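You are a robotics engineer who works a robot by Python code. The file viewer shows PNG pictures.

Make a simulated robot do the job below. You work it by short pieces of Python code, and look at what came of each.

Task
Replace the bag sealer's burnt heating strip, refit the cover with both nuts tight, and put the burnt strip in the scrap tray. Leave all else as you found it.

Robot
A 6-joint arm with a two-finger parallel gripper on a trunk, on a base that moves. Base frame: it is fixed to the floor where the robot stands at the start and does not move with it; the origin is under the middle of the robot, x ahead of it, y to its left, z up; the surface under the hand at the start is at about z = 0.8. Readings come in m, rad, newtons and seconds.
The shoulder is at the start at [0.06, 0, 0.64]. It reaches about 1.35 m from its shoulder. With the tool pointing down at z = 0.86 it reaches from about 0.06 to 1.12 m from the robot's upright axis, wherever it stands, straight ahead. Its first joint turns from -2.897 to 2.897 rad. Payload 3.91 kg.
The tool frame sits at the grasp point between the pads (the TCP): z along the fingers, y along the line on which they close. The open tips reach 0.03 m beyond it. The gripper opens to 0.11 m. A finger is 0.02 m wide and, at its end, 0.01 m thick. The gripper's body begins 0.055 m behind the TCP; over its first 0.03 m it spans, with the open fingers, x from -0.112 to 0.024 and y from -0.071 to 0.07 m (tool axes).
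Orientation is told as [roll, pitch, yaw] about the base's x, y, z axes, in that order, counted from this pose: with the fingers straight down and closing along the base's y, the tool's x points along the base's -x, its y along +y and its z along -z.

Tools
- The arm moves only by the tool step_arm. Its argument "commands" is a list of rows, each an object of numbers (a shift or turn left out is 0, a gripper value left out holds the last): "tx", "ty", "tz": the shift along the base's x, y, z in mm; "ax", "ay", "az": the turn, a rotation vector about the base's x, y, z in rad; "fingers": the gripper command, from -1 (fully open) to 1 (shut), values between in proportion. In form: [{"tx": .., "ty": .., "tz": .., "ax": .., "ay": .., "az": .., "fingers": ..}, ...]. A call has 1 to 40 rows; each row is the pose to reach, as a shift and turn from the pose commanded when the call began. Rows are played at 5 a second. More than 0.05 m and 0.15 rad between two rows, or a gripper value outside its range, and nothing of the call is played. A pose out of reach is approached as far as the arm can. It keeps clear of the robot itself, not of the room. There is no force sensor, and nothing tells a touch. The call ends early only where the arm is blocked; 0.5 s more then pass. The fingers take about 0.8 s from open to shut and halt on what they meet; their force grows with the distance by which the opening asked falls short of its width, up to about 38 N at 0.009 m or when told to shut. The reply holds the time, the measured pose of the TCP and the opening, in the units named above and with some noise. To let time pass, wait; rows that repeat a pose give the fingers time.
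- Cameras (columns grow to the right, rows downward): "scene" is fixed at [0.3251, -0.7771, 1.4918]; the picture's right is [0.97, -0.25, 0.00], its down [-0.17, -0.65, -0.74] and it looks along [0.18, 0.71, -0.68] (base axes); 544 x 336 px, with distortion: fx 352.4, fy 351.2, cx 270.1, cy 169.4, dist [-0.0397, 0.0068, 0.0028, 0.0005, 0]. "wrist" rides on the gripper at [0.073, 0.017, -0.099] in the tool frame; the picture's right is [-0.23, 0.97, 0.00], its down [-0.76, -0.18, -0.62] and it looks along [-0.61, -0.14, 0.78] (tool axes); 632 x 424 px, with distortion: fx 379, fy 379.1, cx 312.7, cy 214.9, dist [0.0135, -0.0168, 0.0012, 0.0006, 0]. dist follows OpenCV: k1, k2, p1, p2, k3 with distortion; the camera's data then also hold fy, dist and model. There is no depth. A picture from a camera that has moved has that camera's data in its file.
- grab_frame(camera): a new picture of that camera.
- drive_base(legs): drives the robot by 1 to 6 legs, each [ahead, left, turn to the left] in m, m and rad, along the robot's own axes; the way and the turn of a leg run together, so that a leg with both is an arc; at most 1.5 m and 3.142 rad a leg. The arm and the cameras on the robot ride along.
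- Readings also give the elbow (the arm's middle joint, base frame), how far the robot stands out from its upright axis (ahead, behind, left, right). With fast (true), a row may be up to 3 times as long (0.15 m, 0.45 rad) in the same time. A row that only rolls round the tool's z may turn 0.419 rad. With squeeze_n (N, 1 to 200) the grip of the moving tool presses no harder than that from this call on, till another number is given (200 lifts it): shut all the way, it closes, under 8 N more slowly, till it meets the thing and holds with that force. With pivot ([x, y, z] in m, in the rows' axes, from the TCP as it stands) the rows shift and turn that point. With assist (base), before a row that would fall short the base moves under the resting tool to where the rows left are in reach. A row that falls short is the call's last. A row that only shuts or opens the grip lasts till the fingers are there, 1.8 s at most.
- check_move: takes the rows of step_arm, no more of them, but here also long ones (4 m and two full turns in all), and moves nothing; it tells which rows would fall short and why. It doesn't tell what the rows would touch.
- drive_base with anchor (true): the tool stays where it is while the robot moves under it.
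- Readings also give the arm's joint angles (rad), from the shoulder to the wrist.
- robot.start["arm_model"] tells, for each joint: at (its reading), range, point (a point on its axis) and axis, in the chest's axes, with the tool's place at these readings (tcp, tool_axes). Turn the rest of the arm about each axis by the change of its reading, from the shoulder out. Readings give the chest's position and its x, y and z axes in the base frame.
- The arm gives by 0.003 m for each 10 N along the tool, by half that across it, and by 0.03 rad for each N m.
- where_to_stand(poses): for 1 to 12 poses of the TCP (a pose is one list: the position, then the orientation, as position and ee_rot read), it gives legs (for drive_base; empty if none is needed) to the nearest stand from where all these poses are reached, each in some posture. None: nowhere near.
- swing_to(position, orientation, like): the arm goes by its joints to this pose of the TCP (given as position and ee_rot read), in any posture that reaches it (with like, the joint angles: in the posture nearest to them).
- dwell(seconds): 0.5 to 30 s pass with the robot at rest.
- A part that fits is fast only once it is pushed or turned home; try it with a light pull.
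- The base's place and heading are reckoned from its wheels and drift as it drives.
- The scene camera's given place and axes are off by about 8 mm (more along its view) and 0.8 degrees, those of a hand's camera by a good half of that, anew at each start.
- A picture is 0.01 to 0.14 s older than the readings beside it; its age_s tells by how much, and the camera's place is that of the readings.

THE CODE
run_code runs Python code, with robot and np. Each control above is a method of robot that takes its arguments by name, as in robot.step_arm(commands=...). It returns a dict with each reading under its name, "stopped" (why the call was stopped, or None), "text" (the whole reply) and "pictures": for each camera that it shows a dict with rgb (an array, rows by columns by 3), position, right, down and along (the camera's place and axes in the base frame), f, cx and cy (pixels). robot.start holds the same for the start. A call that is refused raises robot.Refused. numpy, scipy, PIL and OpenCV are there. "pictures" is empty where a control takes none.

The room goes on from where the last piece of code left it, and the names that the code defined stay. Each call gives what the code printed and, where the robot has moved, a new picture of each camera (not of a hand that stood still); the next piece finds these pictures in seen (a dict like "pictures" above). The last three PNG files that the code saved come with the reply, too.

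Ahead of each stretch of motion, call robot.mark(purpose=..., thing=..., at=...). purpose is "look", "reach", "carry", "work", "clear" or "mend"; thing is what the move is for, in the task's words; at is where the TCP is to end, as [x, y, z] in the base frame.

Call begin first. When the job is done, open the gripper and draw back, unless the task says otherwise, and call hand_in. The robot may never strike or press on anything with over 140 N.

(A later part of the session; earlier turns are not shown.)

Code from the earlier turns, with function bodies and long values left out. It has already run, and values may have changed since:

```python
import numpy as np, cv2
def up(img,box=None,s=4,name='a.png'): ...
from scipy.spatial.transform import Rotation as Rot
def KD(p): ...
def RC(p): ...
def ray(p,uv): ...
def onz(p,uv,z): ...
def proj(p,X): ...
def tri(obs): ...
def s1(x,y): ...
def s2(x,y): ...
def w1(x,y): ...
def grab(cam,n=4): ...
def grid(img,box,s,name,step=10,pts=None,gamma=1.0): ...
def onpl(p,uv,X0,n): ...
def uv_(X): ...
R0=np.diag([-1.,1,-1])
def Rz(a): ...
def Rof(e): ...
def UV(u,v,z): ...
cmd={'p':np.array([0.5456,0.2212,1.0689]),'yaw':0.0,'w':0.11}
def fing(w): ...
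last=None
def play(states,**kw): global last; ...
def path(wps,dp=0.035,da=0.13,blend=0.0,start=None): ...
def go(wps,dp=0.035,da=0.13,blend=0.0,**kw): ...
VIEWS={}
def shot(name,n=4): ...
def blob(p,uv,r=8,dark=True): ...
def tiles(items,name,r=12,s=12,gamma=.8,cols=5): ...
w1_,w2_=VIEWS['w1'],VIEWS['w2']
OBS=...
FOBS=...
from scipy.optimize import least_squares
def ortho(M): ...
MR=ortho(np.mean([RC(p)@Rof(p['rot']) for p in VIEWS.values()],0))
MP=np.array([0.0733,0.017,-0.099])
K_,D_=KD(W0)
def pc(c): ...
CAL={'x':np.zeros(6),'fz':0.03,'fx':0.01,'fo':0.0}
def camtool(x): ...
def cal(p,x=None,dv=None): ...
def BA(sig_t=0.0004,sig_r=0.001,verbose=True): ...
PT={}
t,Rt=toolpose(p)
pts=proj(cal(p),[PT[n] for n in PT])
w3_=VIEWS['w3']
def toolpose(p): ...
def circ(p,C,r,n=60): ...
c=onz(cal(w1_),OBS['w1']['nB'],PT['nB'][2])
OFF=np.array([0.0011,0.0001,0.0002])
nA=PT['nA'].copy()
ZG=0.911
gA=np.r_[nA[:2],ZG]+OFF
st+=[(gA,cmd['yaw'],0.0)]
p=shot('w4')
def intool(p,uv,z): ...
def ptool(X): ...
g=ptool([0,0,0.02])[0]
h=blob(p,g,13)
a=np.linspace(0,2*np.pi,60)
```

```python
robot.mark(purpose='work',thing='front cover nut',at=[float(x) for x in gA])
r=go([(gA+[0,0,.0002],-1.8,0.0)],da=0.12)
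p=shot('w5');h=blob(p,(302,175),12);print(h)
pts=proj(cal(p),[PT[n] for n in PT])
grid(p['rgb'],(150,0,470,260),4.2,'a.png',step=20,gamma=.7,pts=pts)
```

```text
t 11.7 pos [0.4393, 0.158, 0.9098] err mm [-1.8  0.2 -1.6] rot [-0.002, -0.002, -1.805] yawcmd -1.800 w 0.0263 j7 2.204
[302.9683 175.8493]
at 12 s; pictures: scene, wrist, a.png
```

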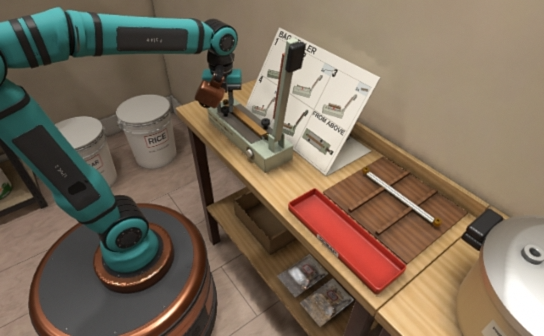

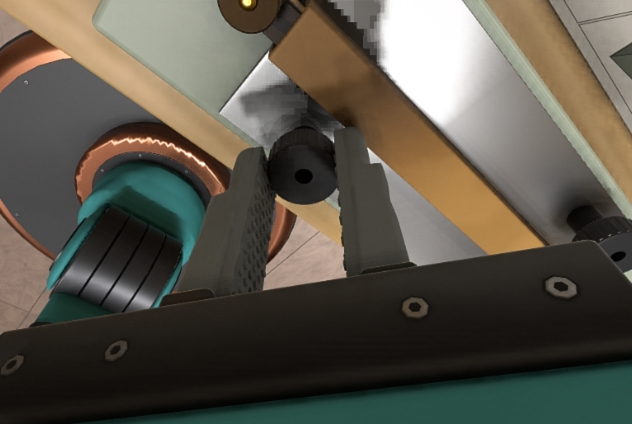

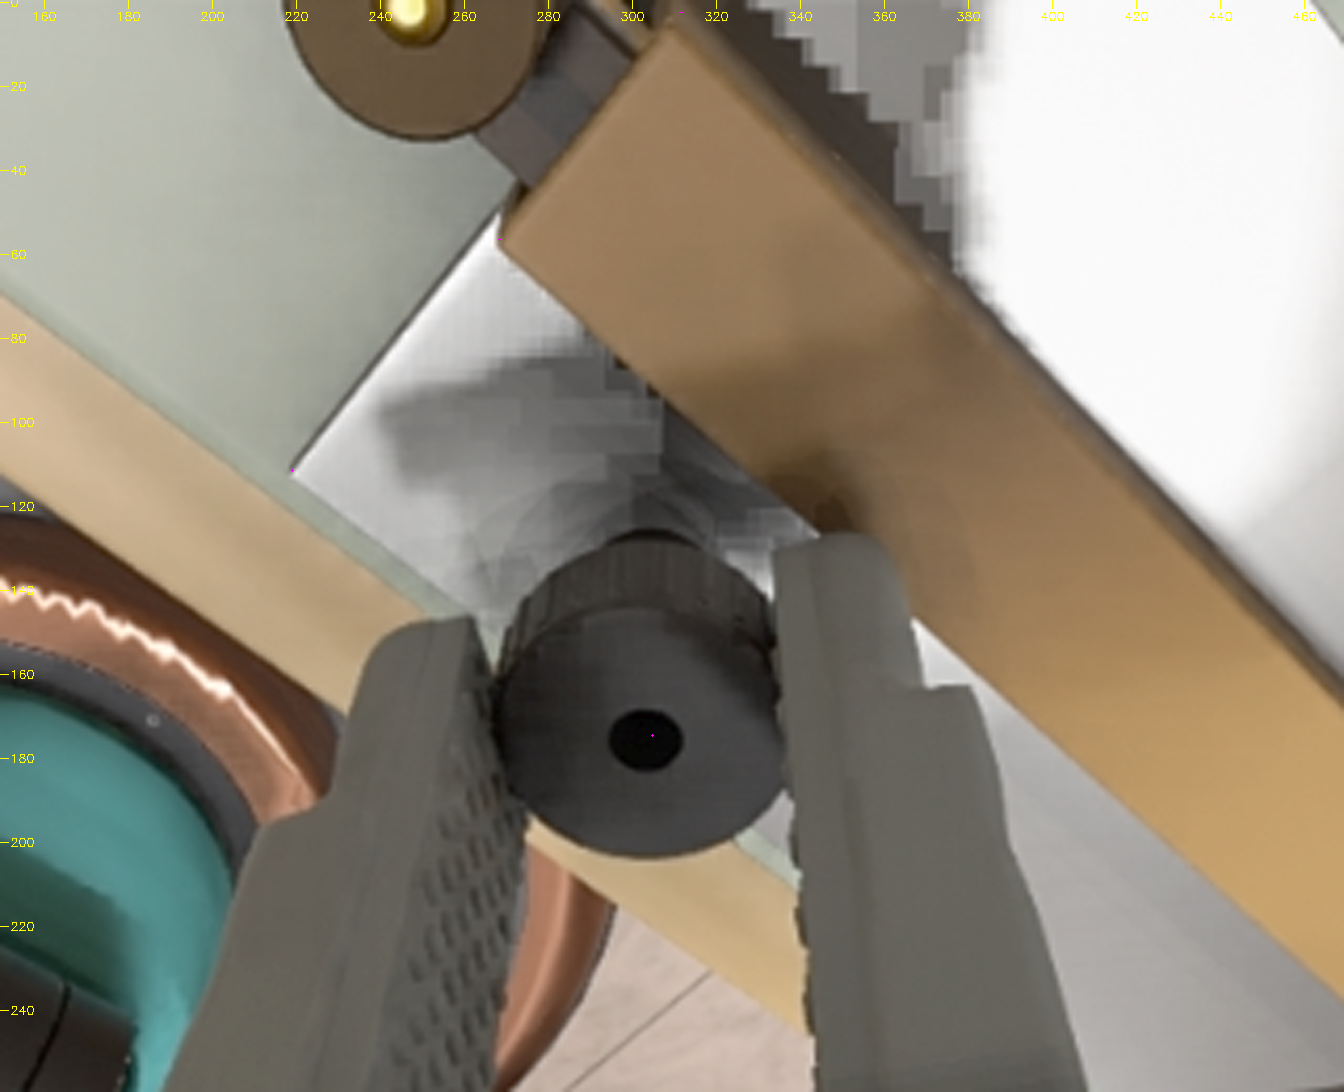

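```python
r=go([(gA+[0,0,.0012],0.9,0.0)],da=0.14)
p=shot('w6');h=blob(p,(302,175),12);print(h)
pts=proj(cal(p),[PT[n] for n in PT]);print(dict(zip(PT,pts)))
grid(p['rgb'],(150,0,520,300),3.8,'a.png',step=20,gamma=.7,pts=pts)
```

```text
t 16.4 pos [0.4395, 0.156, 0.9116] err mm [-1.6 -1.8 -0.8] rot [0.0, 0.002, 0.897] yawcmd 0.900 w 0.0263 j7 -0.503
[303.2505 175.7938]
{'nB': array([-44.1198, 219.4454]), 'nA': array([303.6543, 175.8254]), 'pA': array([387.8071, 246.9551]), 'cAf': array([391.2605, 132.5042]), 'cAb': array([323.9178, 271.0231]), 'rAb': array([347.7311, 246.4078]), 'rAf': array([364.6768, 214.1022]), 'cBf': array([-137.056 ,   -9.8801])}
at 16 s; pictures: scene, wrist, a.png
```

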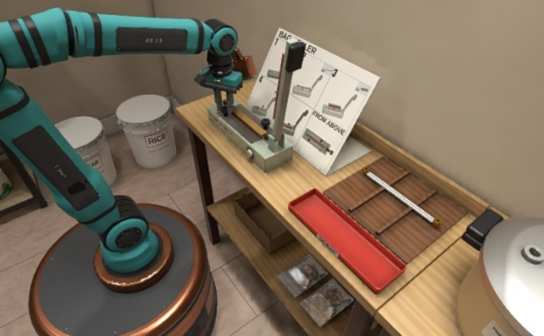

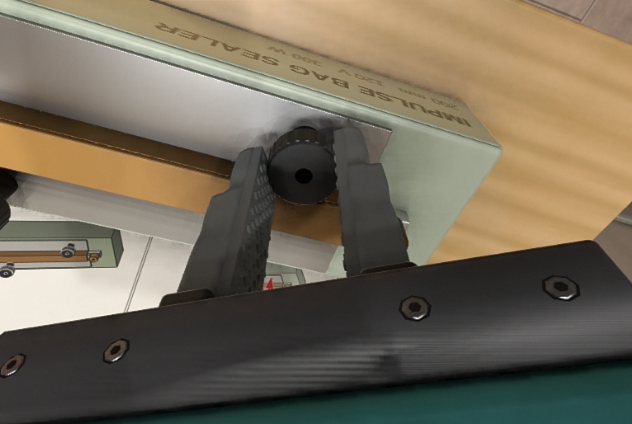

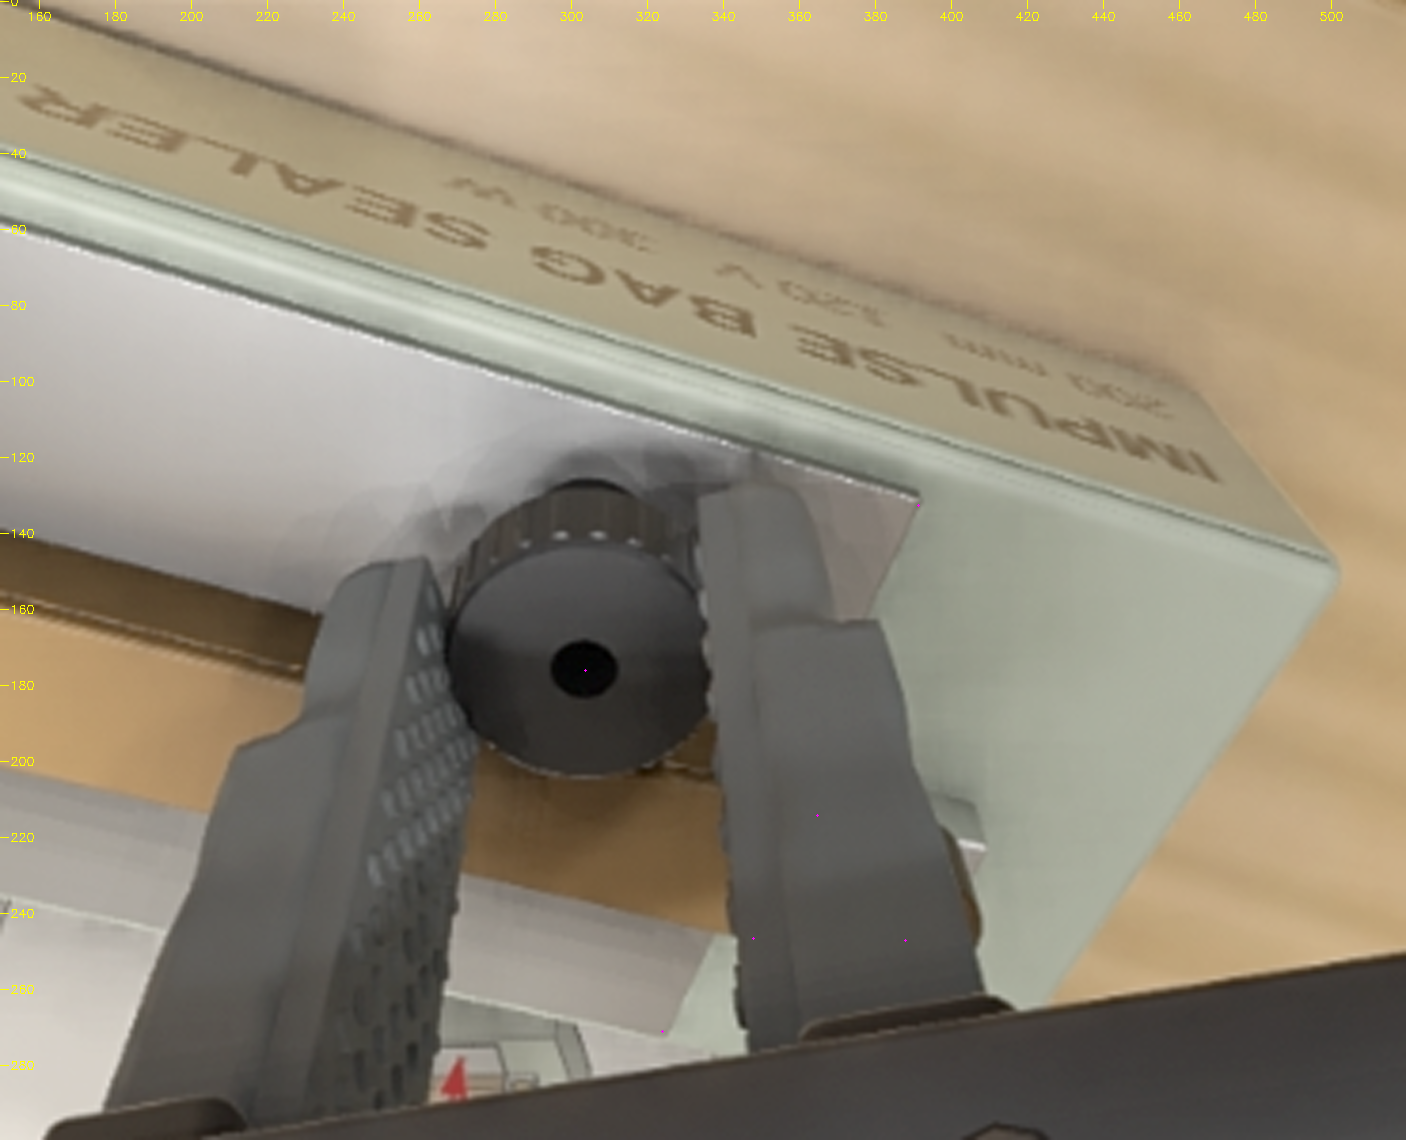

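```python
r=go([(gA+[0,0,.002],2.8,0.0),(gA+[0,0,.004],3.25,0.0)],da=0.14)
p=shot('w7');h=blob(p,(302,175),12);print(h)
pts=proj(cal(p),[PT[n] for n in PT]);print(dict(zip(PT,pts)));print(toolpose(p)[0],toolpose(VIEWS['w4'])[0],toolpose(VIEWS['w5'])[0],toolpose(VIEWS['w6'])[0])
grid(p['rgb'],(80,0,470,300),3.8,'a.png',step=20,gamma=.7,pts=pts)
```

```text
t 20.6 pos [0.4408, 0.1579, 0.9133] err mm [-0.3  0.1 -1.9] rot [0.002, 0.003, -3.03] yawcmd 3.250 w 0.0263 j7 -2.854
[303.1878 175.3764]
{'nB': array([ 677.3347, -255.2644]), 'nA': array([302.0298, 172.6611]), 'pA': array([150.434 , 152.4114]), 'cAf': array([255.0627, 193.0082]), 'cAb': array([113.6251,   1.4805]), 'rAb': array([167.662 , 104.1323]), 'rAf': array([203.3713, 150.9599]), 'cBf': array([744.0337, -25.7893])}
[0.4401 0.1573 0.9122] [0.4401 0.1577 0.911 ] [0.4392 0.1578 0.9101] [0.4392 0.1567 0.9116]
at 21 s; pictures: scene, wrist, a.png
```

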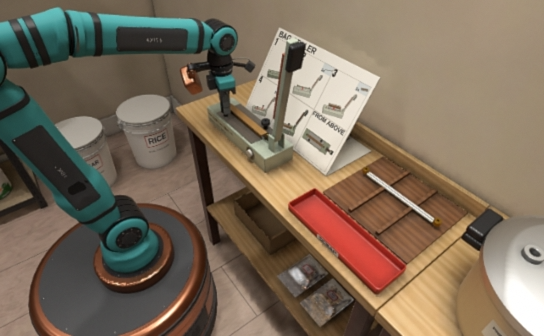

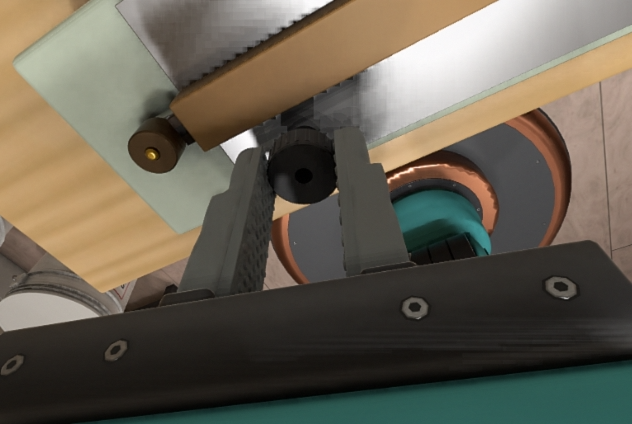

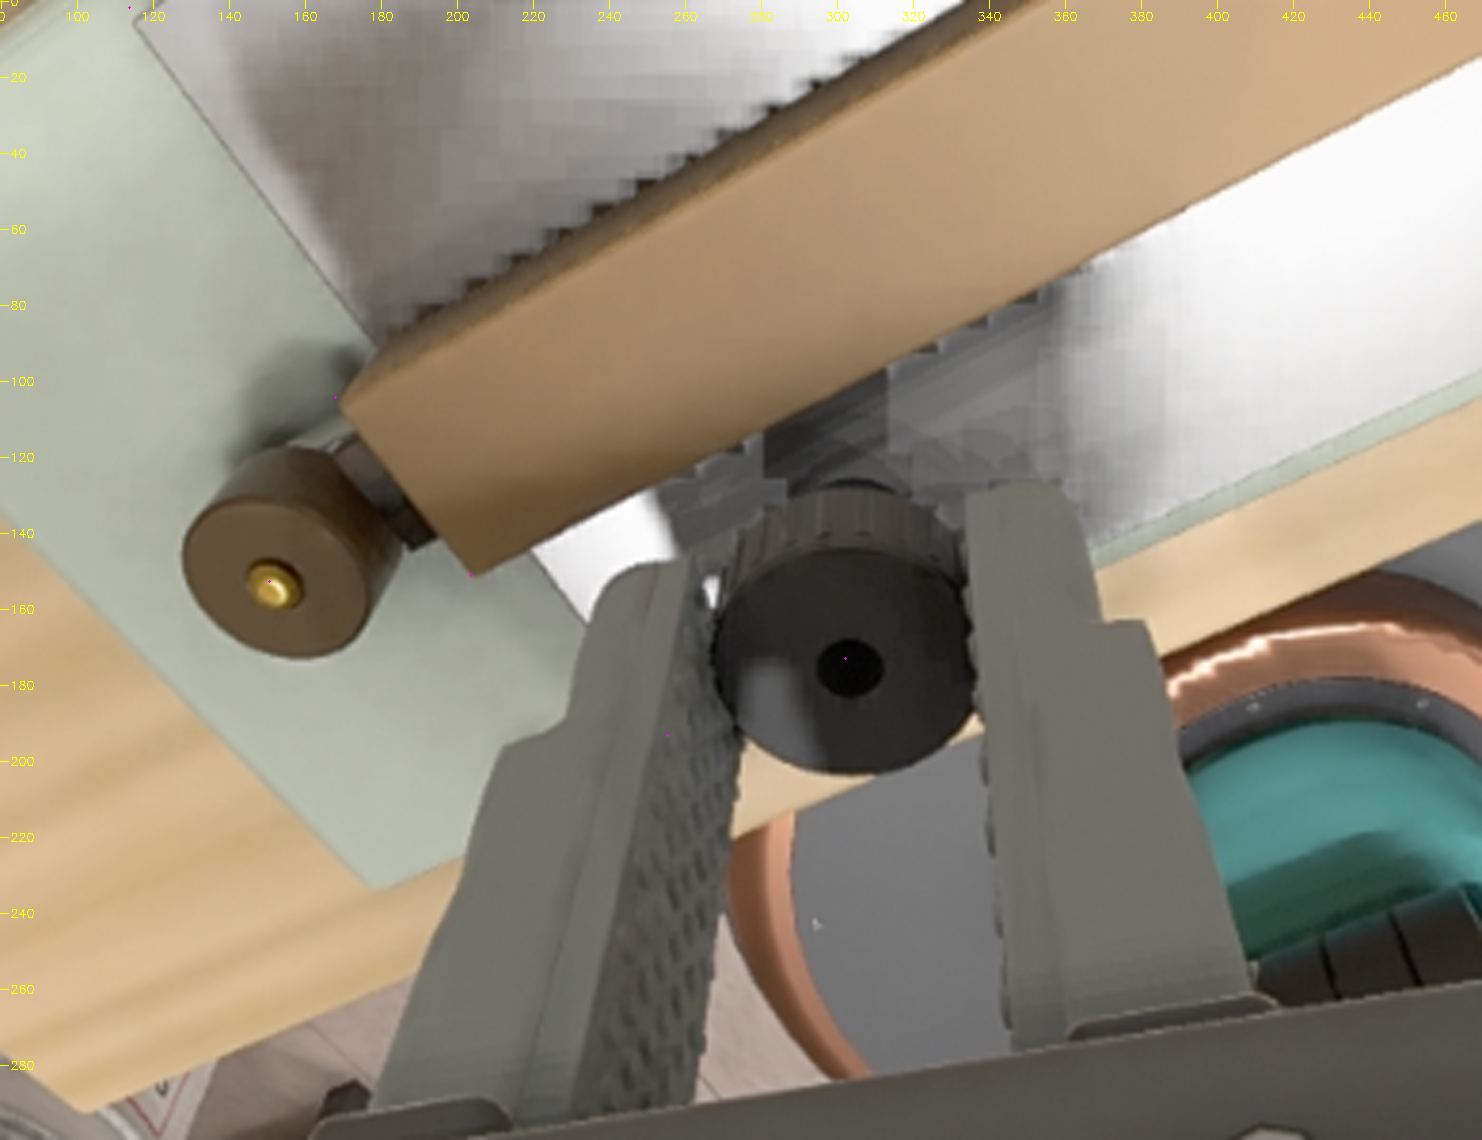

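```python
def roll(p,y0,y1,w,da=0.38):
    L=abs(y1-y0);n=int(np.ceil(L/da+1.2))
    v=np.minimum(1,np.minimum((np.arange(n)+1)/2.,(n-np.arange(n))/2.2));ss=np.cumsum(v)/v.sum()
    return [(np.array(p,float),float(y0+(y1-y0)*s),w) for s in ss]
def hz(p=None):
    q=last['pictures']['wrist'];Rt=ortho(RC(q)).T@MR;t=np.array(q['position'])-Rt@MP
    return (t+np.array(last['position']))/2
g1=gA+[0,0,.0012]
st=[(g1,3.25,0.0),(g1,3.25,0.037)]+roll(g1,3.25,-2.45,0.037)+[(g1,-2.45,0.037),(g1,-2.45,0.0)]
r=play(st);print(hz())
p=shot('w8');print(blob(p,(302,175),12))
g2=g1+[0,0,.0028]
r=play([(g2,-2.35,0.0)]+roll(g2,-2.35,0.4,0.0,0.3));print(hz(),cmd['p'])
p=shot('w9');print(blob(p,(302,175),12))
```

```text
t 26.1 pos [0.4392, 0.1581, 0.9121] err mm [-1.9  0.3 -0.3] rot [0.002, -0.001, -2.453] yawcmd -2.450 w 0.0265 j7 2.848
Traceback (most recent call last):
  File "code15", line 11, in <module>
    r=play(st);print(hz())
                     ~~^^
  File "code15", line 7, in hz
    q=last['pictures']['wrist'];Rt=ortho(RC(q)).T@MR;t=np.array(q['position'])-Rt@MP
      ~~~~~~~~~~~~~~~~^^^^^^^^^
KeyError: 'wrist'
at 26 s; pictures: scene, wrist
```

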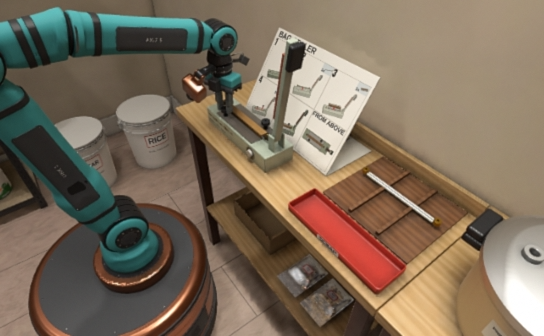

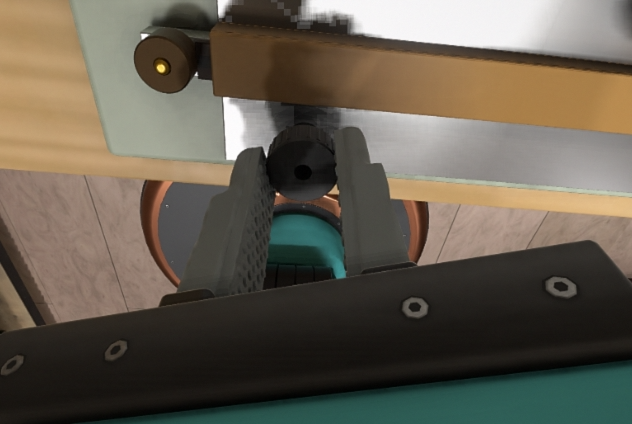

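```python
p=shot('w8');print(blob(p,(302,172),12))
def hz(): return toolpose(shot('tmp',1))[0]
def corner(p,uv,win=4):
    g=cv2.cvtColor(p['rgb'],cv2.COLOR_RGB2GRAY).astype(np.float32)
    c=np.array([[uv]],np.float32);cv2.cornerSubPix(g,c,(win,win),(-1,-1),(3,30,0.01));return c[0,0].astype(float)
def pin(p,uv,r=9):
    # centre of the brass pin tip: yellowness
    im=p['rgb'].astype(float);y=(im[...,0]+im[...,1])/2-im[...,2];y=y/(im.mean(2)+20)
    q={'rgb':np.repeat(y[...,None],3,2)};return blob(q,uv,r,dark=False)
OBS['w4']={'pA':(165.5,64),'cAf':(224.3,159.5),'rAf':(216.5,95.7),'rAb':(216.2,30.5)}
OBS['w5']={'cAf':(219,111.8),'rAf':(268,57.8),'rAb':(309,5.5),'nB':blob(VIEWS['w5'],(618,256),8)}
OBS['w6']={'cAf':(391.5,131.2),'cAb':(324.5,272),'sAf':(502.5,148.5)}
OBS['w7']={'pA':(151.5,153.8),'cAb':(115,5),'rAf':(204.7,151.3),'rAb':(168.7,106)}
OBS['w8']={'pA':(161.8,66.5),'cAf':(226,160.5),'rAf':(213,96.5),'rAb':(211,32)}
for k in ['w1','w2','w3','w4','w7','w8']: OBS[k]['pA']=tuple(pin(VIEWS[k],OBS[k]['pA'],{'w1':7,'w2':9}.get(k,12)))
tiles([(VIEWS[k],uv,k+n) for k in ['w4','w5','w6','w7','w8'] for n,uv in OBS[k].items()],'a.png')
```

```text
[302.3315 172.0262]
at 26 s; pictures: a.png
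```

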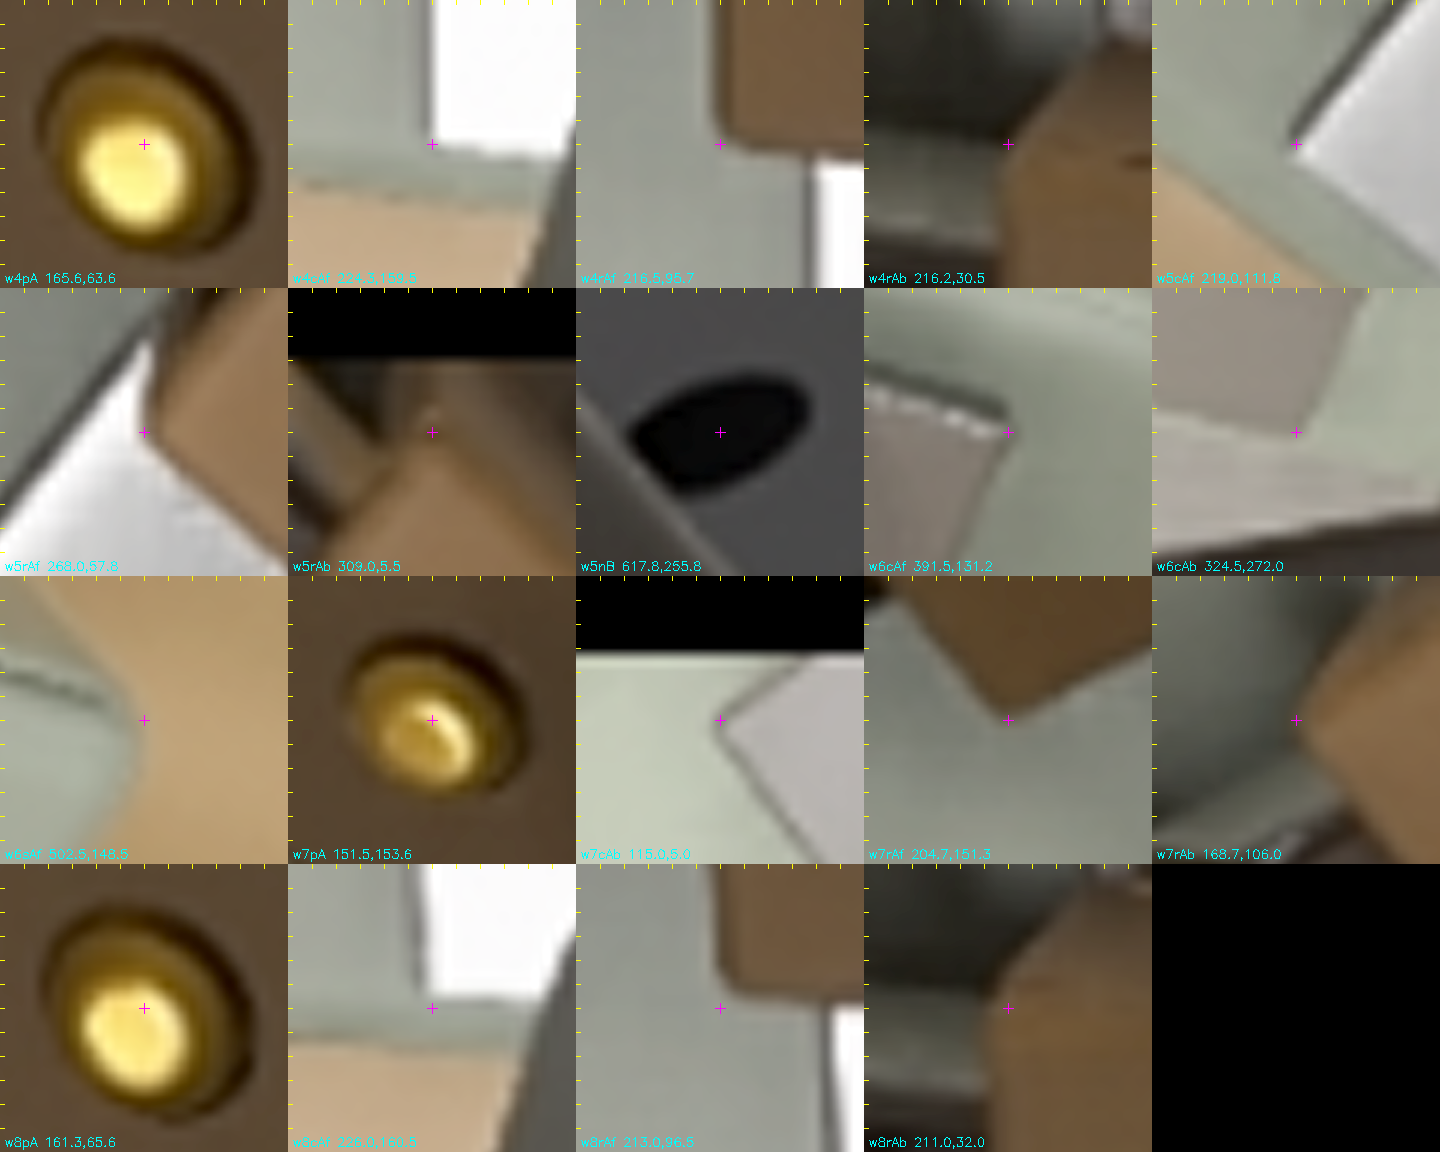

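```python
OBS['w8'].update(cAf=(225.8,159.5),rAf=(213,95.5),rAb=(209.5,32));OBS['w4']['rAb']=(215.7,31.5);OBS['w5'].update(cAf=(218.8,112.5),rAb=(308.5,6.5),nB=(617.3,256));OBS['w7']['cAb']=(115,5.5)
OBS['w4']['nA']=(303.2,175.8)
def BA(sig_t=0.0006,sig_r=0.0015,verbose=True,show=None):
    cnt={}
    for k in OBS:
        for n in OBS[k]: cnt.setdefault(n,[]).append(k)
    names=[n for n in cnt if len(cnt[n])>1];ks=list(OBS)
    X0=np.array([PT[n] if n in PT else tri([(cal(VIEWS[k]),OBS[k][n]) for k in cnt[n]])[0] for n in names])
    TP={k:toolpose(VIEWS[k]) for k in ks}
    def res(z,rep=False):
        x=z[:6];fz,fx,fo=z[6:9];X=z[9:9+3*len(names)].reshape(-1,3);dv=z[9+3*len(names):].reshape(-1,6)
        Rc,Pc=camtool(x);o=[]
        for i,k in enumerate(ks):
            t,Rt=TP[k];t=t+dv[i,:3];Rt=Rot.from_rotvec(dv[i,3:]).as_matrix()@Rt
            ns=[n for n in OBS[k] if n in names];e=np.zeros((0,2))
            if ns:
                c=((X[[names.index(n) for n in ns]]-t)@Rt-Pc)@Rc.T
                e=pc(c)-np.array([OBS[k][n] for n in ns]);o+=list(e.ravel()/0.4)
            if rep:
                VIEWS[k]['pose']=(t,Rt)
                if verbose and (show is None or k in show): print(k,dict(zip(ns,np.round(e,1).tolist())),'t',t,'t-cmd',np.round((t-VIEWS[k]['cmd']['p'])*1000,1),'rot-cmd',np.round(Rot.from_matrix(Rt@(Rz(VIEWS[k]['cmd']['yaw'])@R0).T).as_rotvec()*1000,1))
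            o+=list(dv[i,:3]/sig_t)+list(dv[i,3:]/sig_r)
        for k in FOBS:
            w=VIEWS[k]['cmd']['w'] if 'fw' not in VIEWS[k] else VIEWS[k]['fw']
            c=(np.array([[a*fx,b*(w/2+fo),fz] for a,b in FOBS[k]])-Pc)@Rc.T
            e=pc(c)-np.array(list(FOBS[k].values()));o+=list(e.ravel()/0.7)
        o+=list(x[:3]/0.004)+list(x[3:]/0.008)+[(fz-.03)/.0005,(fx-.01)/.001,fo/.0007]
        return np.array(o)
    z0=np.r_[CAL['x'],.03,.01,0,X0.ravel(),np.zeros(6*len(ks))]
    s=least_squares(res,z0,x_scale=0.001,loss='soft_l1',f_scale=2.0);z=s.x
    CAL.update(x=z[:6],fz=z[6],fx=z[7],fo=z[8])
    cov=np.linalg.inv(s.jac.T@s.jac);sd=np.sqrt(np.diag(cov))
    PT.update({n:z[9+3*i:12+3*i] for i,n in enumerate(names)})
    res(z,True)
    if verbose:
        print('cal',z[:9]*1000,'sd',sd[:9]*1000)
        for i,n in enumerate(names):print(n,PT[n],'uv',uv_(PT[n]),'sd',np.round(sd[9+3*i:12+3*i]*1000,1))
def cal(p,x=None,dv=None):
    x=CAL['x'] if x is None else x
    t,Rt=p['pose'] if 'pose' in p else toolpose(p);Rc,Pc=camtool(x);Rw=Rc@Rt.T
    q=dict(p);q['position']=t+Rt@Pc;q['right'],q['down'],q['along']=Rw;return q
BA()
for k in ['w4','w5','w6','w7','w8']:
    p=VIEWS[k];h=blob(p,(303,174),12);o,d=ray(cal(p),h)
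    s=((PT['nA']-o)[:2]@d[:2])/(d[:2]@d[:2]);X=o+s*d;t,Rt=p['pose'];print(k,h,X,'tool',Rt.T@(X-t)*1000)
```

```text
w0 {'nB': [0.0, 0.1], 'cBf': [0.0, -0.2]} t [0.5457 0.2216 1.068 ] t-cmd [ 0.1  0.4 -0.9] rot-cmd [-0.1  0.7 -0.7]
w1 {'nA': [0.0, -0.1], 'nB': [0.1, 0.1], 'pA': [-0.0, -0.1], 'cAf': [-0.3, -0.5], 'cAb': [-0.1, 0.3], 'rAb': [0.5, 0.1], 'rAf': [-0.1, 0.2]} t [0.4286 0.1892 1.0402] t-cmd [-2.  -0.2  0.2] rot-cmd [-1.9 -1.4  2.5]
w2 {'nA': [0.0, 0.2], 'pA': [0.1, 0.3], 'cAf': [0.1, 1.2], 'cAb': [-0.3, -0.0], 'rAb': [-0.1, -0.6], 'rAf': [0.2, -0.6]} t [0.4401 0.1805 0.9952] t-cmd [-1.4 -0.2  0.2] rot-cmd [-0.6  4.2  0.9]
w3 {'nA': [-0.2, 0.2], 'pA': [-0.2, -0.0], 'cAf': [-0.2, -0.4], 'rAf': [0.2, -0.5], 'rAb': [0.2, 0.8], 'cBf': [0.1, -0.0]} t [0.4406 0.1562 0.935 ] t-cmd [-1.  -0.3 -0. ] rot-cmd [-1.2  2.4 -0.5]
w4 {'pA': [-0.3, -0.0], 'cAf': [-0.1, -0.2], 'rAf': [0.1, -0.0], 'rAb': [0.1, 0.4], 'nA': [0.2, -0.2]} t [0.44   0.1581 0.9107] t-cmd [-1.1  0.3 -0.5] rot-cmd [-3.3  1.7 -3.5]
w5 {'cAf': [-0.1, 0.5], 'rAf': [-0.5, 0.3], 'rAb': [0.9, -0.9], 'nB': [-0.1, 0.0]} t [0.4399 0.1584 0.9111] t-cmd [-1.2  0.7 -0.3] rot-cmd [-1.7  0.9 -6.5]
w6 {'cAf': [-0.0, 0.0], 'cAb': [0.1, -0.1]} t [0.4391 0.1568 0.9114] t-cmd [-2. -1. -1.] rot-cmd [-0.5  1.6 -3.6]
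w7 {'pA': [0.2, -0.4], 'cAb': [-0.1, -0.1], 'rAf': [-0.3, 0.4], 'rAb': [0.2, 0.1]} t [0.4405 0.1574 0.9121] t-cmd [-0.7 -0.4 -3.1] rot-cmd [-1.  -3.5  2. ]
w8 {'pA': [0.0, 0.2], 'cAf': [-0.3, -0.4], 'rAf': [0.5, -0.0], 'rAb': [-0.2, 0.1]} t [0.4392 0.1572 0.9123] t-cmd [-1.9 -0.5 -0.1] rot-cmd [-1.1 -0.6 -2.9]
cal [-1.0663  3.4682 -1.5035 -8.4328 -1.3316 -0.1442 30.0227  9.7355  0.8044] sd [0.5741 0.4291 0.7237 2.9481 2.6765 1.7971 0.4966 0.1107 0.1774]
nB [0.5446 0.0579 0.8903] uv [ 0.5284 -0.1439  0.8903] sd [0.6 1.  1.3]
cBf [0.485  0.0013 0.8649] uv [ 0.4524 -0.175   0.8649] sd [0.6 2.4 2.7]
nA [0.4396 0.1575 0.891 ] uv [ 0.4668 -0.0129  0.891 ] sd [0.3 0.3 0.8]
pA [0.4506 0.2153 0.882 ] uv [0.498  0.0369 0.882 ] sd [0.3 0.3 0.8]
cAf [0.4134 0.1843 0.8619] uv [0.4521 0.0215 0.8619] sd [0.3 0.3 0.8]
cAb [0.4987 0.2174 0.8611] uv [0.5436 0.0214 0.8611] sd [0.4 0.4 0.9]
rAb [0.466  0.2047 0.876 ] uv [0.5085 0.0215 0.876 ] sd [0.3 0.3 0.8]
rAf [0.446  0.197  0.8763] uv [0.4871 0.0215 0.8763] sd [0.3 0.3 0.8]
w4 [302.6029 175.2522] [0.4395 0.1578 0.8908] tool [-0.4705 -0.1549 19.8891]
w5 [302.9683 175.8493] [0.4395 0.1576 0.891 ] tool [-0.8633 -0.1157 20.0671]
w6 [303.2505 175.7938] [0.4397 0.1575 0.8913] tool [-0.9122 -0.0206 20.1475]
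w7 [303.1878 175.3764] [0.4396 0.1573 0.8916] tool [-0.9555 -0.0629 20.5221]
w8 [302.3315 172.0262] [0.4396 0.1576 0.8918] tool [ 0.5505 -0.0178 20.5034]
at 26 s; pictures: none, as the robot has not moved
```

```python
g2=g1+[0,0,.0030]
r=play([(g2,-2.36,0.0)]+roll(g2,-2.36,0.45,0.0,0.3));z=hz();print(z,cmd['p'])
p=shot('w9');print(blob(p,(302,175),12))
if cmd['p'][2]-z[2]>0.0012:
    r=play(roll(g2,0.45,3.28,0.0,0.3));z=hz();print(z,cmd['p'])
    p=shot('w10');print(blob(p,(302,175),12))
pts=proj(cal(p),[PT[n] for n in PT]);print(dict(zip(PT,pts)))
grid(p['rgb'],(80,0,470,300),3.8,'a.png',step=20,gamma=.7,pts=pts)
```

```text
t 28.9 pos [0.4397, 0.1584, 0.9125] err mm [-1.4  0.6 -2.9] rot [0.001, -0.002, 0.45] yawcmd 0.450 w 0.0265 j7 -0.059
[0.4396 0.1578 0.9135] [0.4411 0.1578 0.9154]
[302.5242 172.0166]
t 31.6 pos [0.4396, 0.1581, 0.9137] err mm [-1.5  0.3 -1.7] rot [0.002, -0.004, -3.005] yawcmd 3.280 w 0.0265 j7 -2.883
[0.4392 0.1578 0.9134] [0.4411 0.1578 0.9154]
[302.5441 172.0082]
{'nB': array([ 686.9013, -247.2853]), 'nA': array([303.2265, 169.4326]), 'pA': array([151.5025, 144.8198]), 'cAf': array([254.8941, 188.6227]), 'cAb': array([117.2023,  -5.716 ]), 'rAb': array([169.9865,  97.6287]), 'rAf': array([204.6016, 144.5869]), 'cBf': array([742.3337, -17.4379])}
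at 32 s; pictures: scene, wrist, a.png
```

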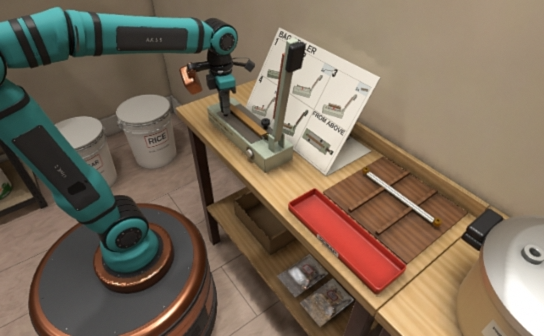

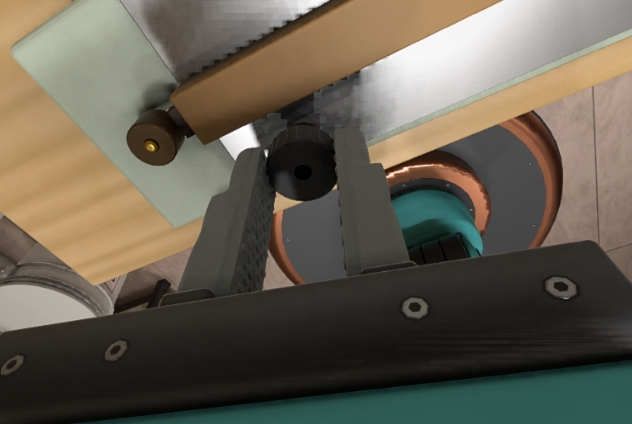

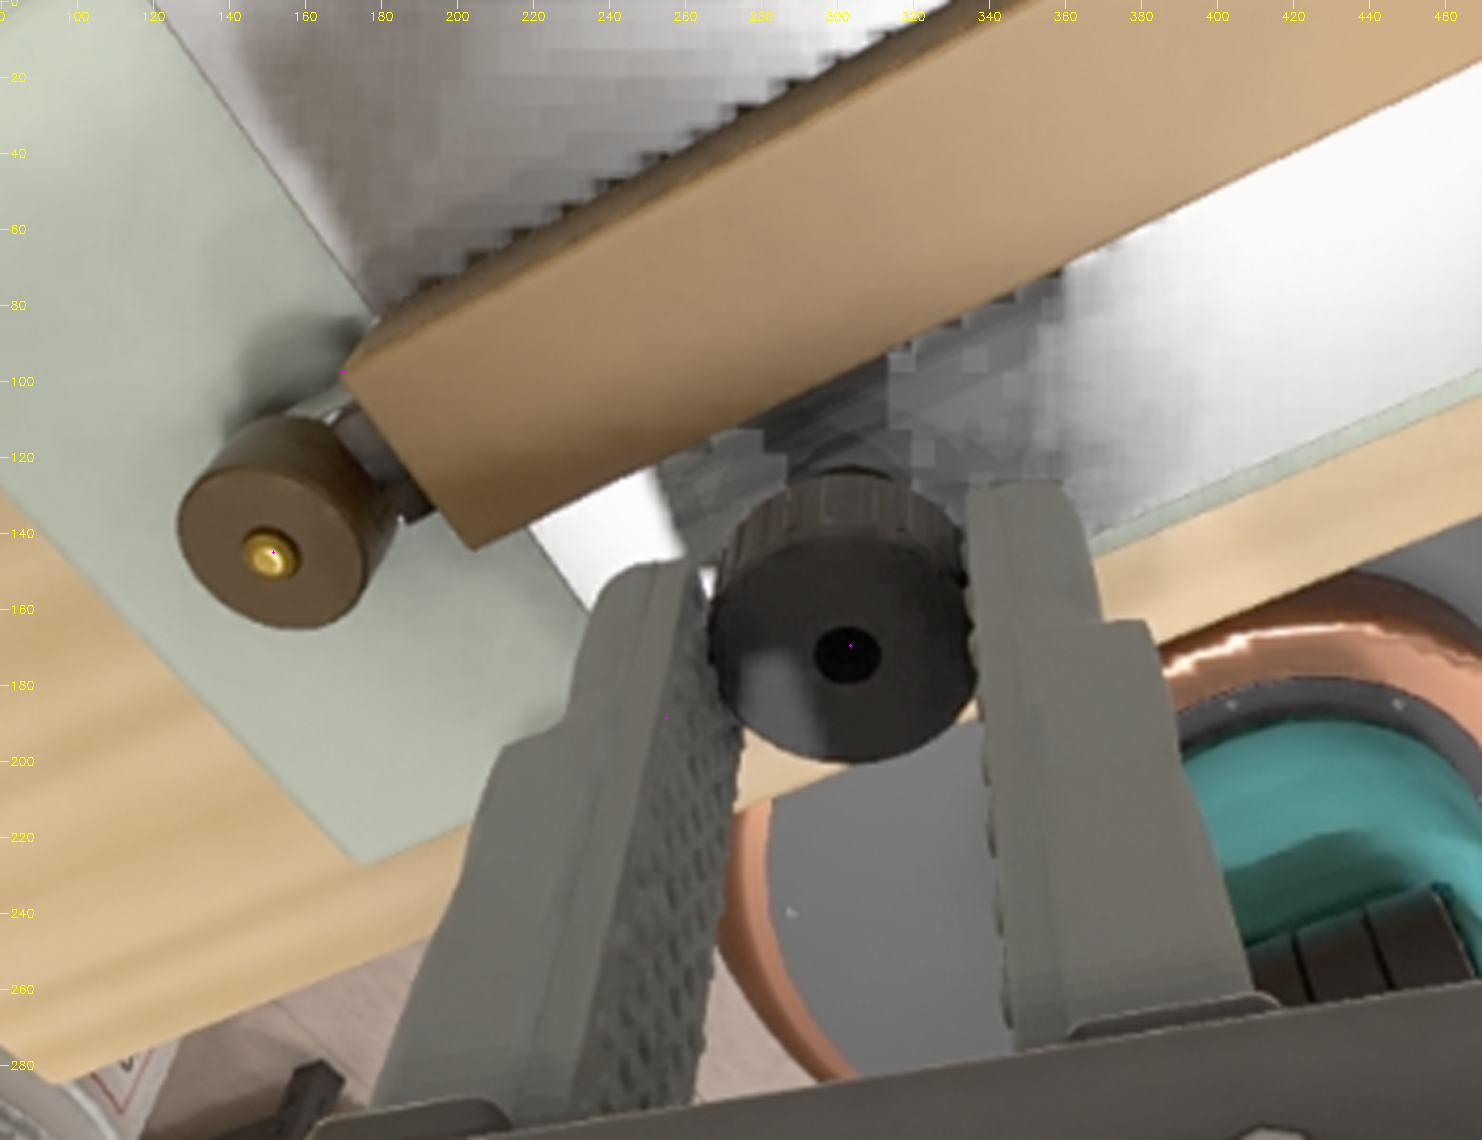

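```python
g1=gA+[0,0,.0017]
st=[(g1,3.28,0.0),(g1,3.28,0.037)]+roll(g1,3.28,-2.45,0.037)+[(g1,-2.45,0.037),(g1,-2.45,0.0)]
r=play(st);print(hz())
p=shot('w11');print(blob(p,(302,174),12))
g2=g1+[0,0,.0035]
r=play([(g2,-2.36,0.0)]+roll(g2,-2.36,-0.45,0.0,0.3));z=hz();print(z,cmd['p'])
p=shot('w12');print(blob(p,(302,175),12))
if cmd['p'][2]-z[2]>0.0012:
    r=play(roll(g2,-0.45,1.4,0.0,0.3));z=hz();print(z,cmd['p'])
    p=shot('w13');print(blob(p,(302,175),12))
    if cmd['p'][2]-z[2]>0.0012:
        r=play(roll(g2,1.4,3.28,0.0,0.3));z=hz();print(z,cmd['p'])
        p=shot('w14');print(blob(p,(302,175),12))
pts=proj(cal(p),[PT[n] for n in PT]);print(dict(zip(PT,pts)))
grid(p['rgb'],(80,0,470,300),3.8,'a.png',step=20,gamma=.7,pts=pts)
```

```text
t 36.9 pos [0.4397, 0.1581, 0.9132] err mm [-1.4  0.3  0.3] rot [0.005, -0.001, -2.448] yawcmd -2.450 w 0.0266 j7 2.847
[0.4397 0.1572 0.9136]
[302.596  173.2258]
t 39.2 pos [0.4397, 0.1581, 0.9136] err mm [-1.4  0.3 -2.8] rot [0.003, -0.001, -0.45] yawcmd -0.450 w 0.0266 j7 0.846
[0.4395 0.1577 0.9134] [0.4411 0.1578 0.9164]
[302.5744 173.1726]
t 41.3 pos [0.4398, 0.1581, 0.9139] err mm [-1.3  0.3 -2.5] rot [0.001, -0.003, 1.403] yawcmd 1.400 w 0.0266 j7 -1.011
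[0.4395 0.1578 0.914 ] [0.4411 0.1578 0.9164]
[302.6663 173.251 ]
t 43.4 pos [0.4398, 0.1582, 0.9142] err mm [-1.3  0.4 -2.2] rot [0.003, 0.0, -3.001] yawcmd 3.280 w 0.0266 j7 -2.883
[0.4397 0.1577 0.9142] [0.4411 0.1578 0.9164]
[302.7019 173.1421]
{'nB': array([ 686.5205, -245.473 ]), 'nA': array([303.0648, 169.5831]), 'pA': array([152.3276, 144.6958]), 'cAf': array([254.8251, 188.7658]), 'cAb': array([119.0244,  -4.7727]), 'rAb': array([170.9481,  97.8821]), 'rAf': array([205.0864, 144.6703]), 'cBf': array([738.5725, -14.3183])}
at 43 s; pictures: scene, wrist, a.png
```

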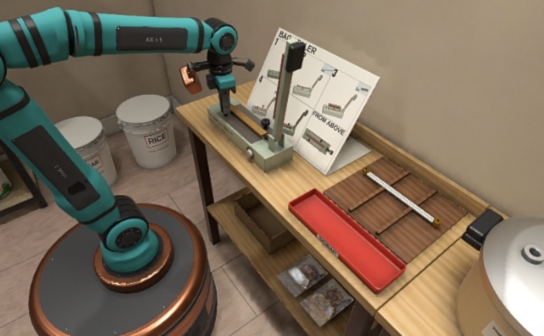

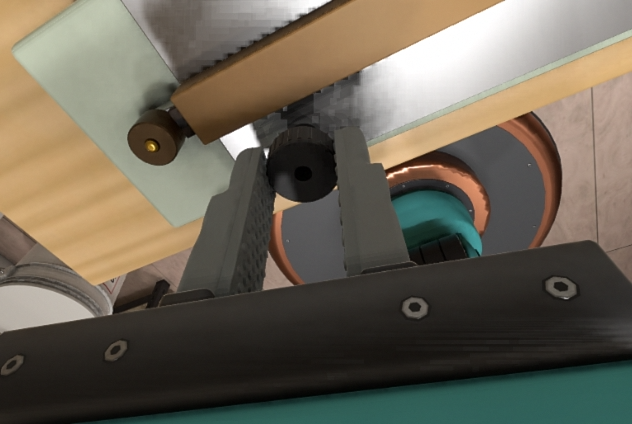

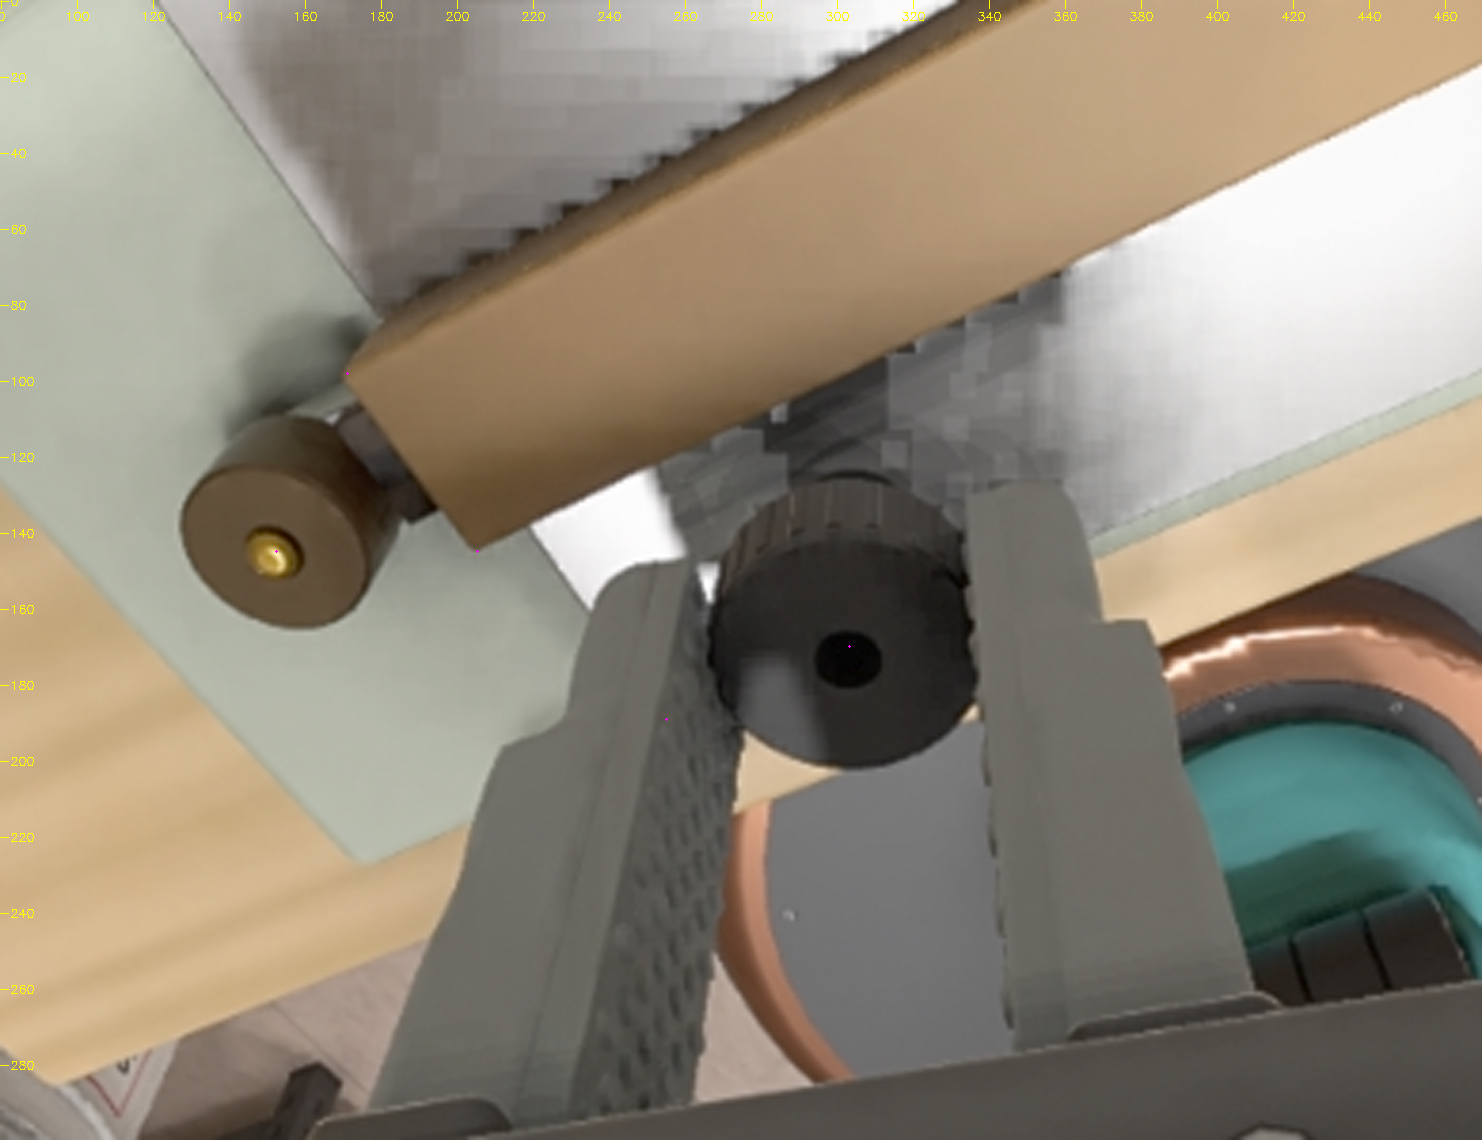

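```python
turnsA=5.65+5.73+5.73
def strokeA(zn):
    global turnsA
    g1=gA+[0,0,zn]
    st=[(g1,cmd['yaw'],0.0),(g1,cmd['yaw'],0.037)]+roll(g1,cmd['yaw'],-2.45,0.037)+[(g1,-2.45,0.037),(g1,-2.45,0.0)]
    r=play(st);z0=hz();print('grip',z0,blob(VIEWS['tmp'],(302,174),12))
    g2=g1+[0,0,.0038];y=-2.45
    for y1 in [0.4,3.28]:
        r=play(([(g2,-2.36,0.0)] if y<-2.4 else [])+roll(g2,max(y,-2.36),y1,0.0,0.33));turnsA+=y1-y;y=y1
        z=hz();print(turnsA/2/np.pi,z,cmd['p'],blob(VIEWS['tmp'],(302,174),12))
        if cmd['p'][2]-z[2]<0.0013: return True
    return False
print(strokeA(0.0027))
```

```text
t 48.4 pos [0.4395, 0.1583, 0.9138] err mm [-1.6  0.5 -0.1] rot [0.003, -0.001, -2.449] yawcmd -2.450 w 0.0267 j7 2.845
grip [0.4393 0.1582 0.9142] [302.6837 173.2912]
t 51.1 pos [0.4395, 0.1581, 0.9142] err mm [-1.6  0.3 -3.5] rot [0.004, 0.0, 0.399] yawcmd 0.400 w 0.0265 j7 -0.009
3.176732664114231 [0.4397 0.1578 0.9146] [0.4411 0.1578 0.9177] [302.7424 173.2045]
t 53.6 pos [0.4399, 0.1587, 0.9147] err mm [-1.2  0.9 -3. ] rot [0.001, -0.001, -3.002] yawcmd 3.280 w 0.0265 j7 -2.883
3.6350989002188894 [0.4399 0.1579 0.9145] [0.4411 0.1578 0.9177] [302.6235 173.0397]
False
at 54 s; pictures: scene, wrist
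```

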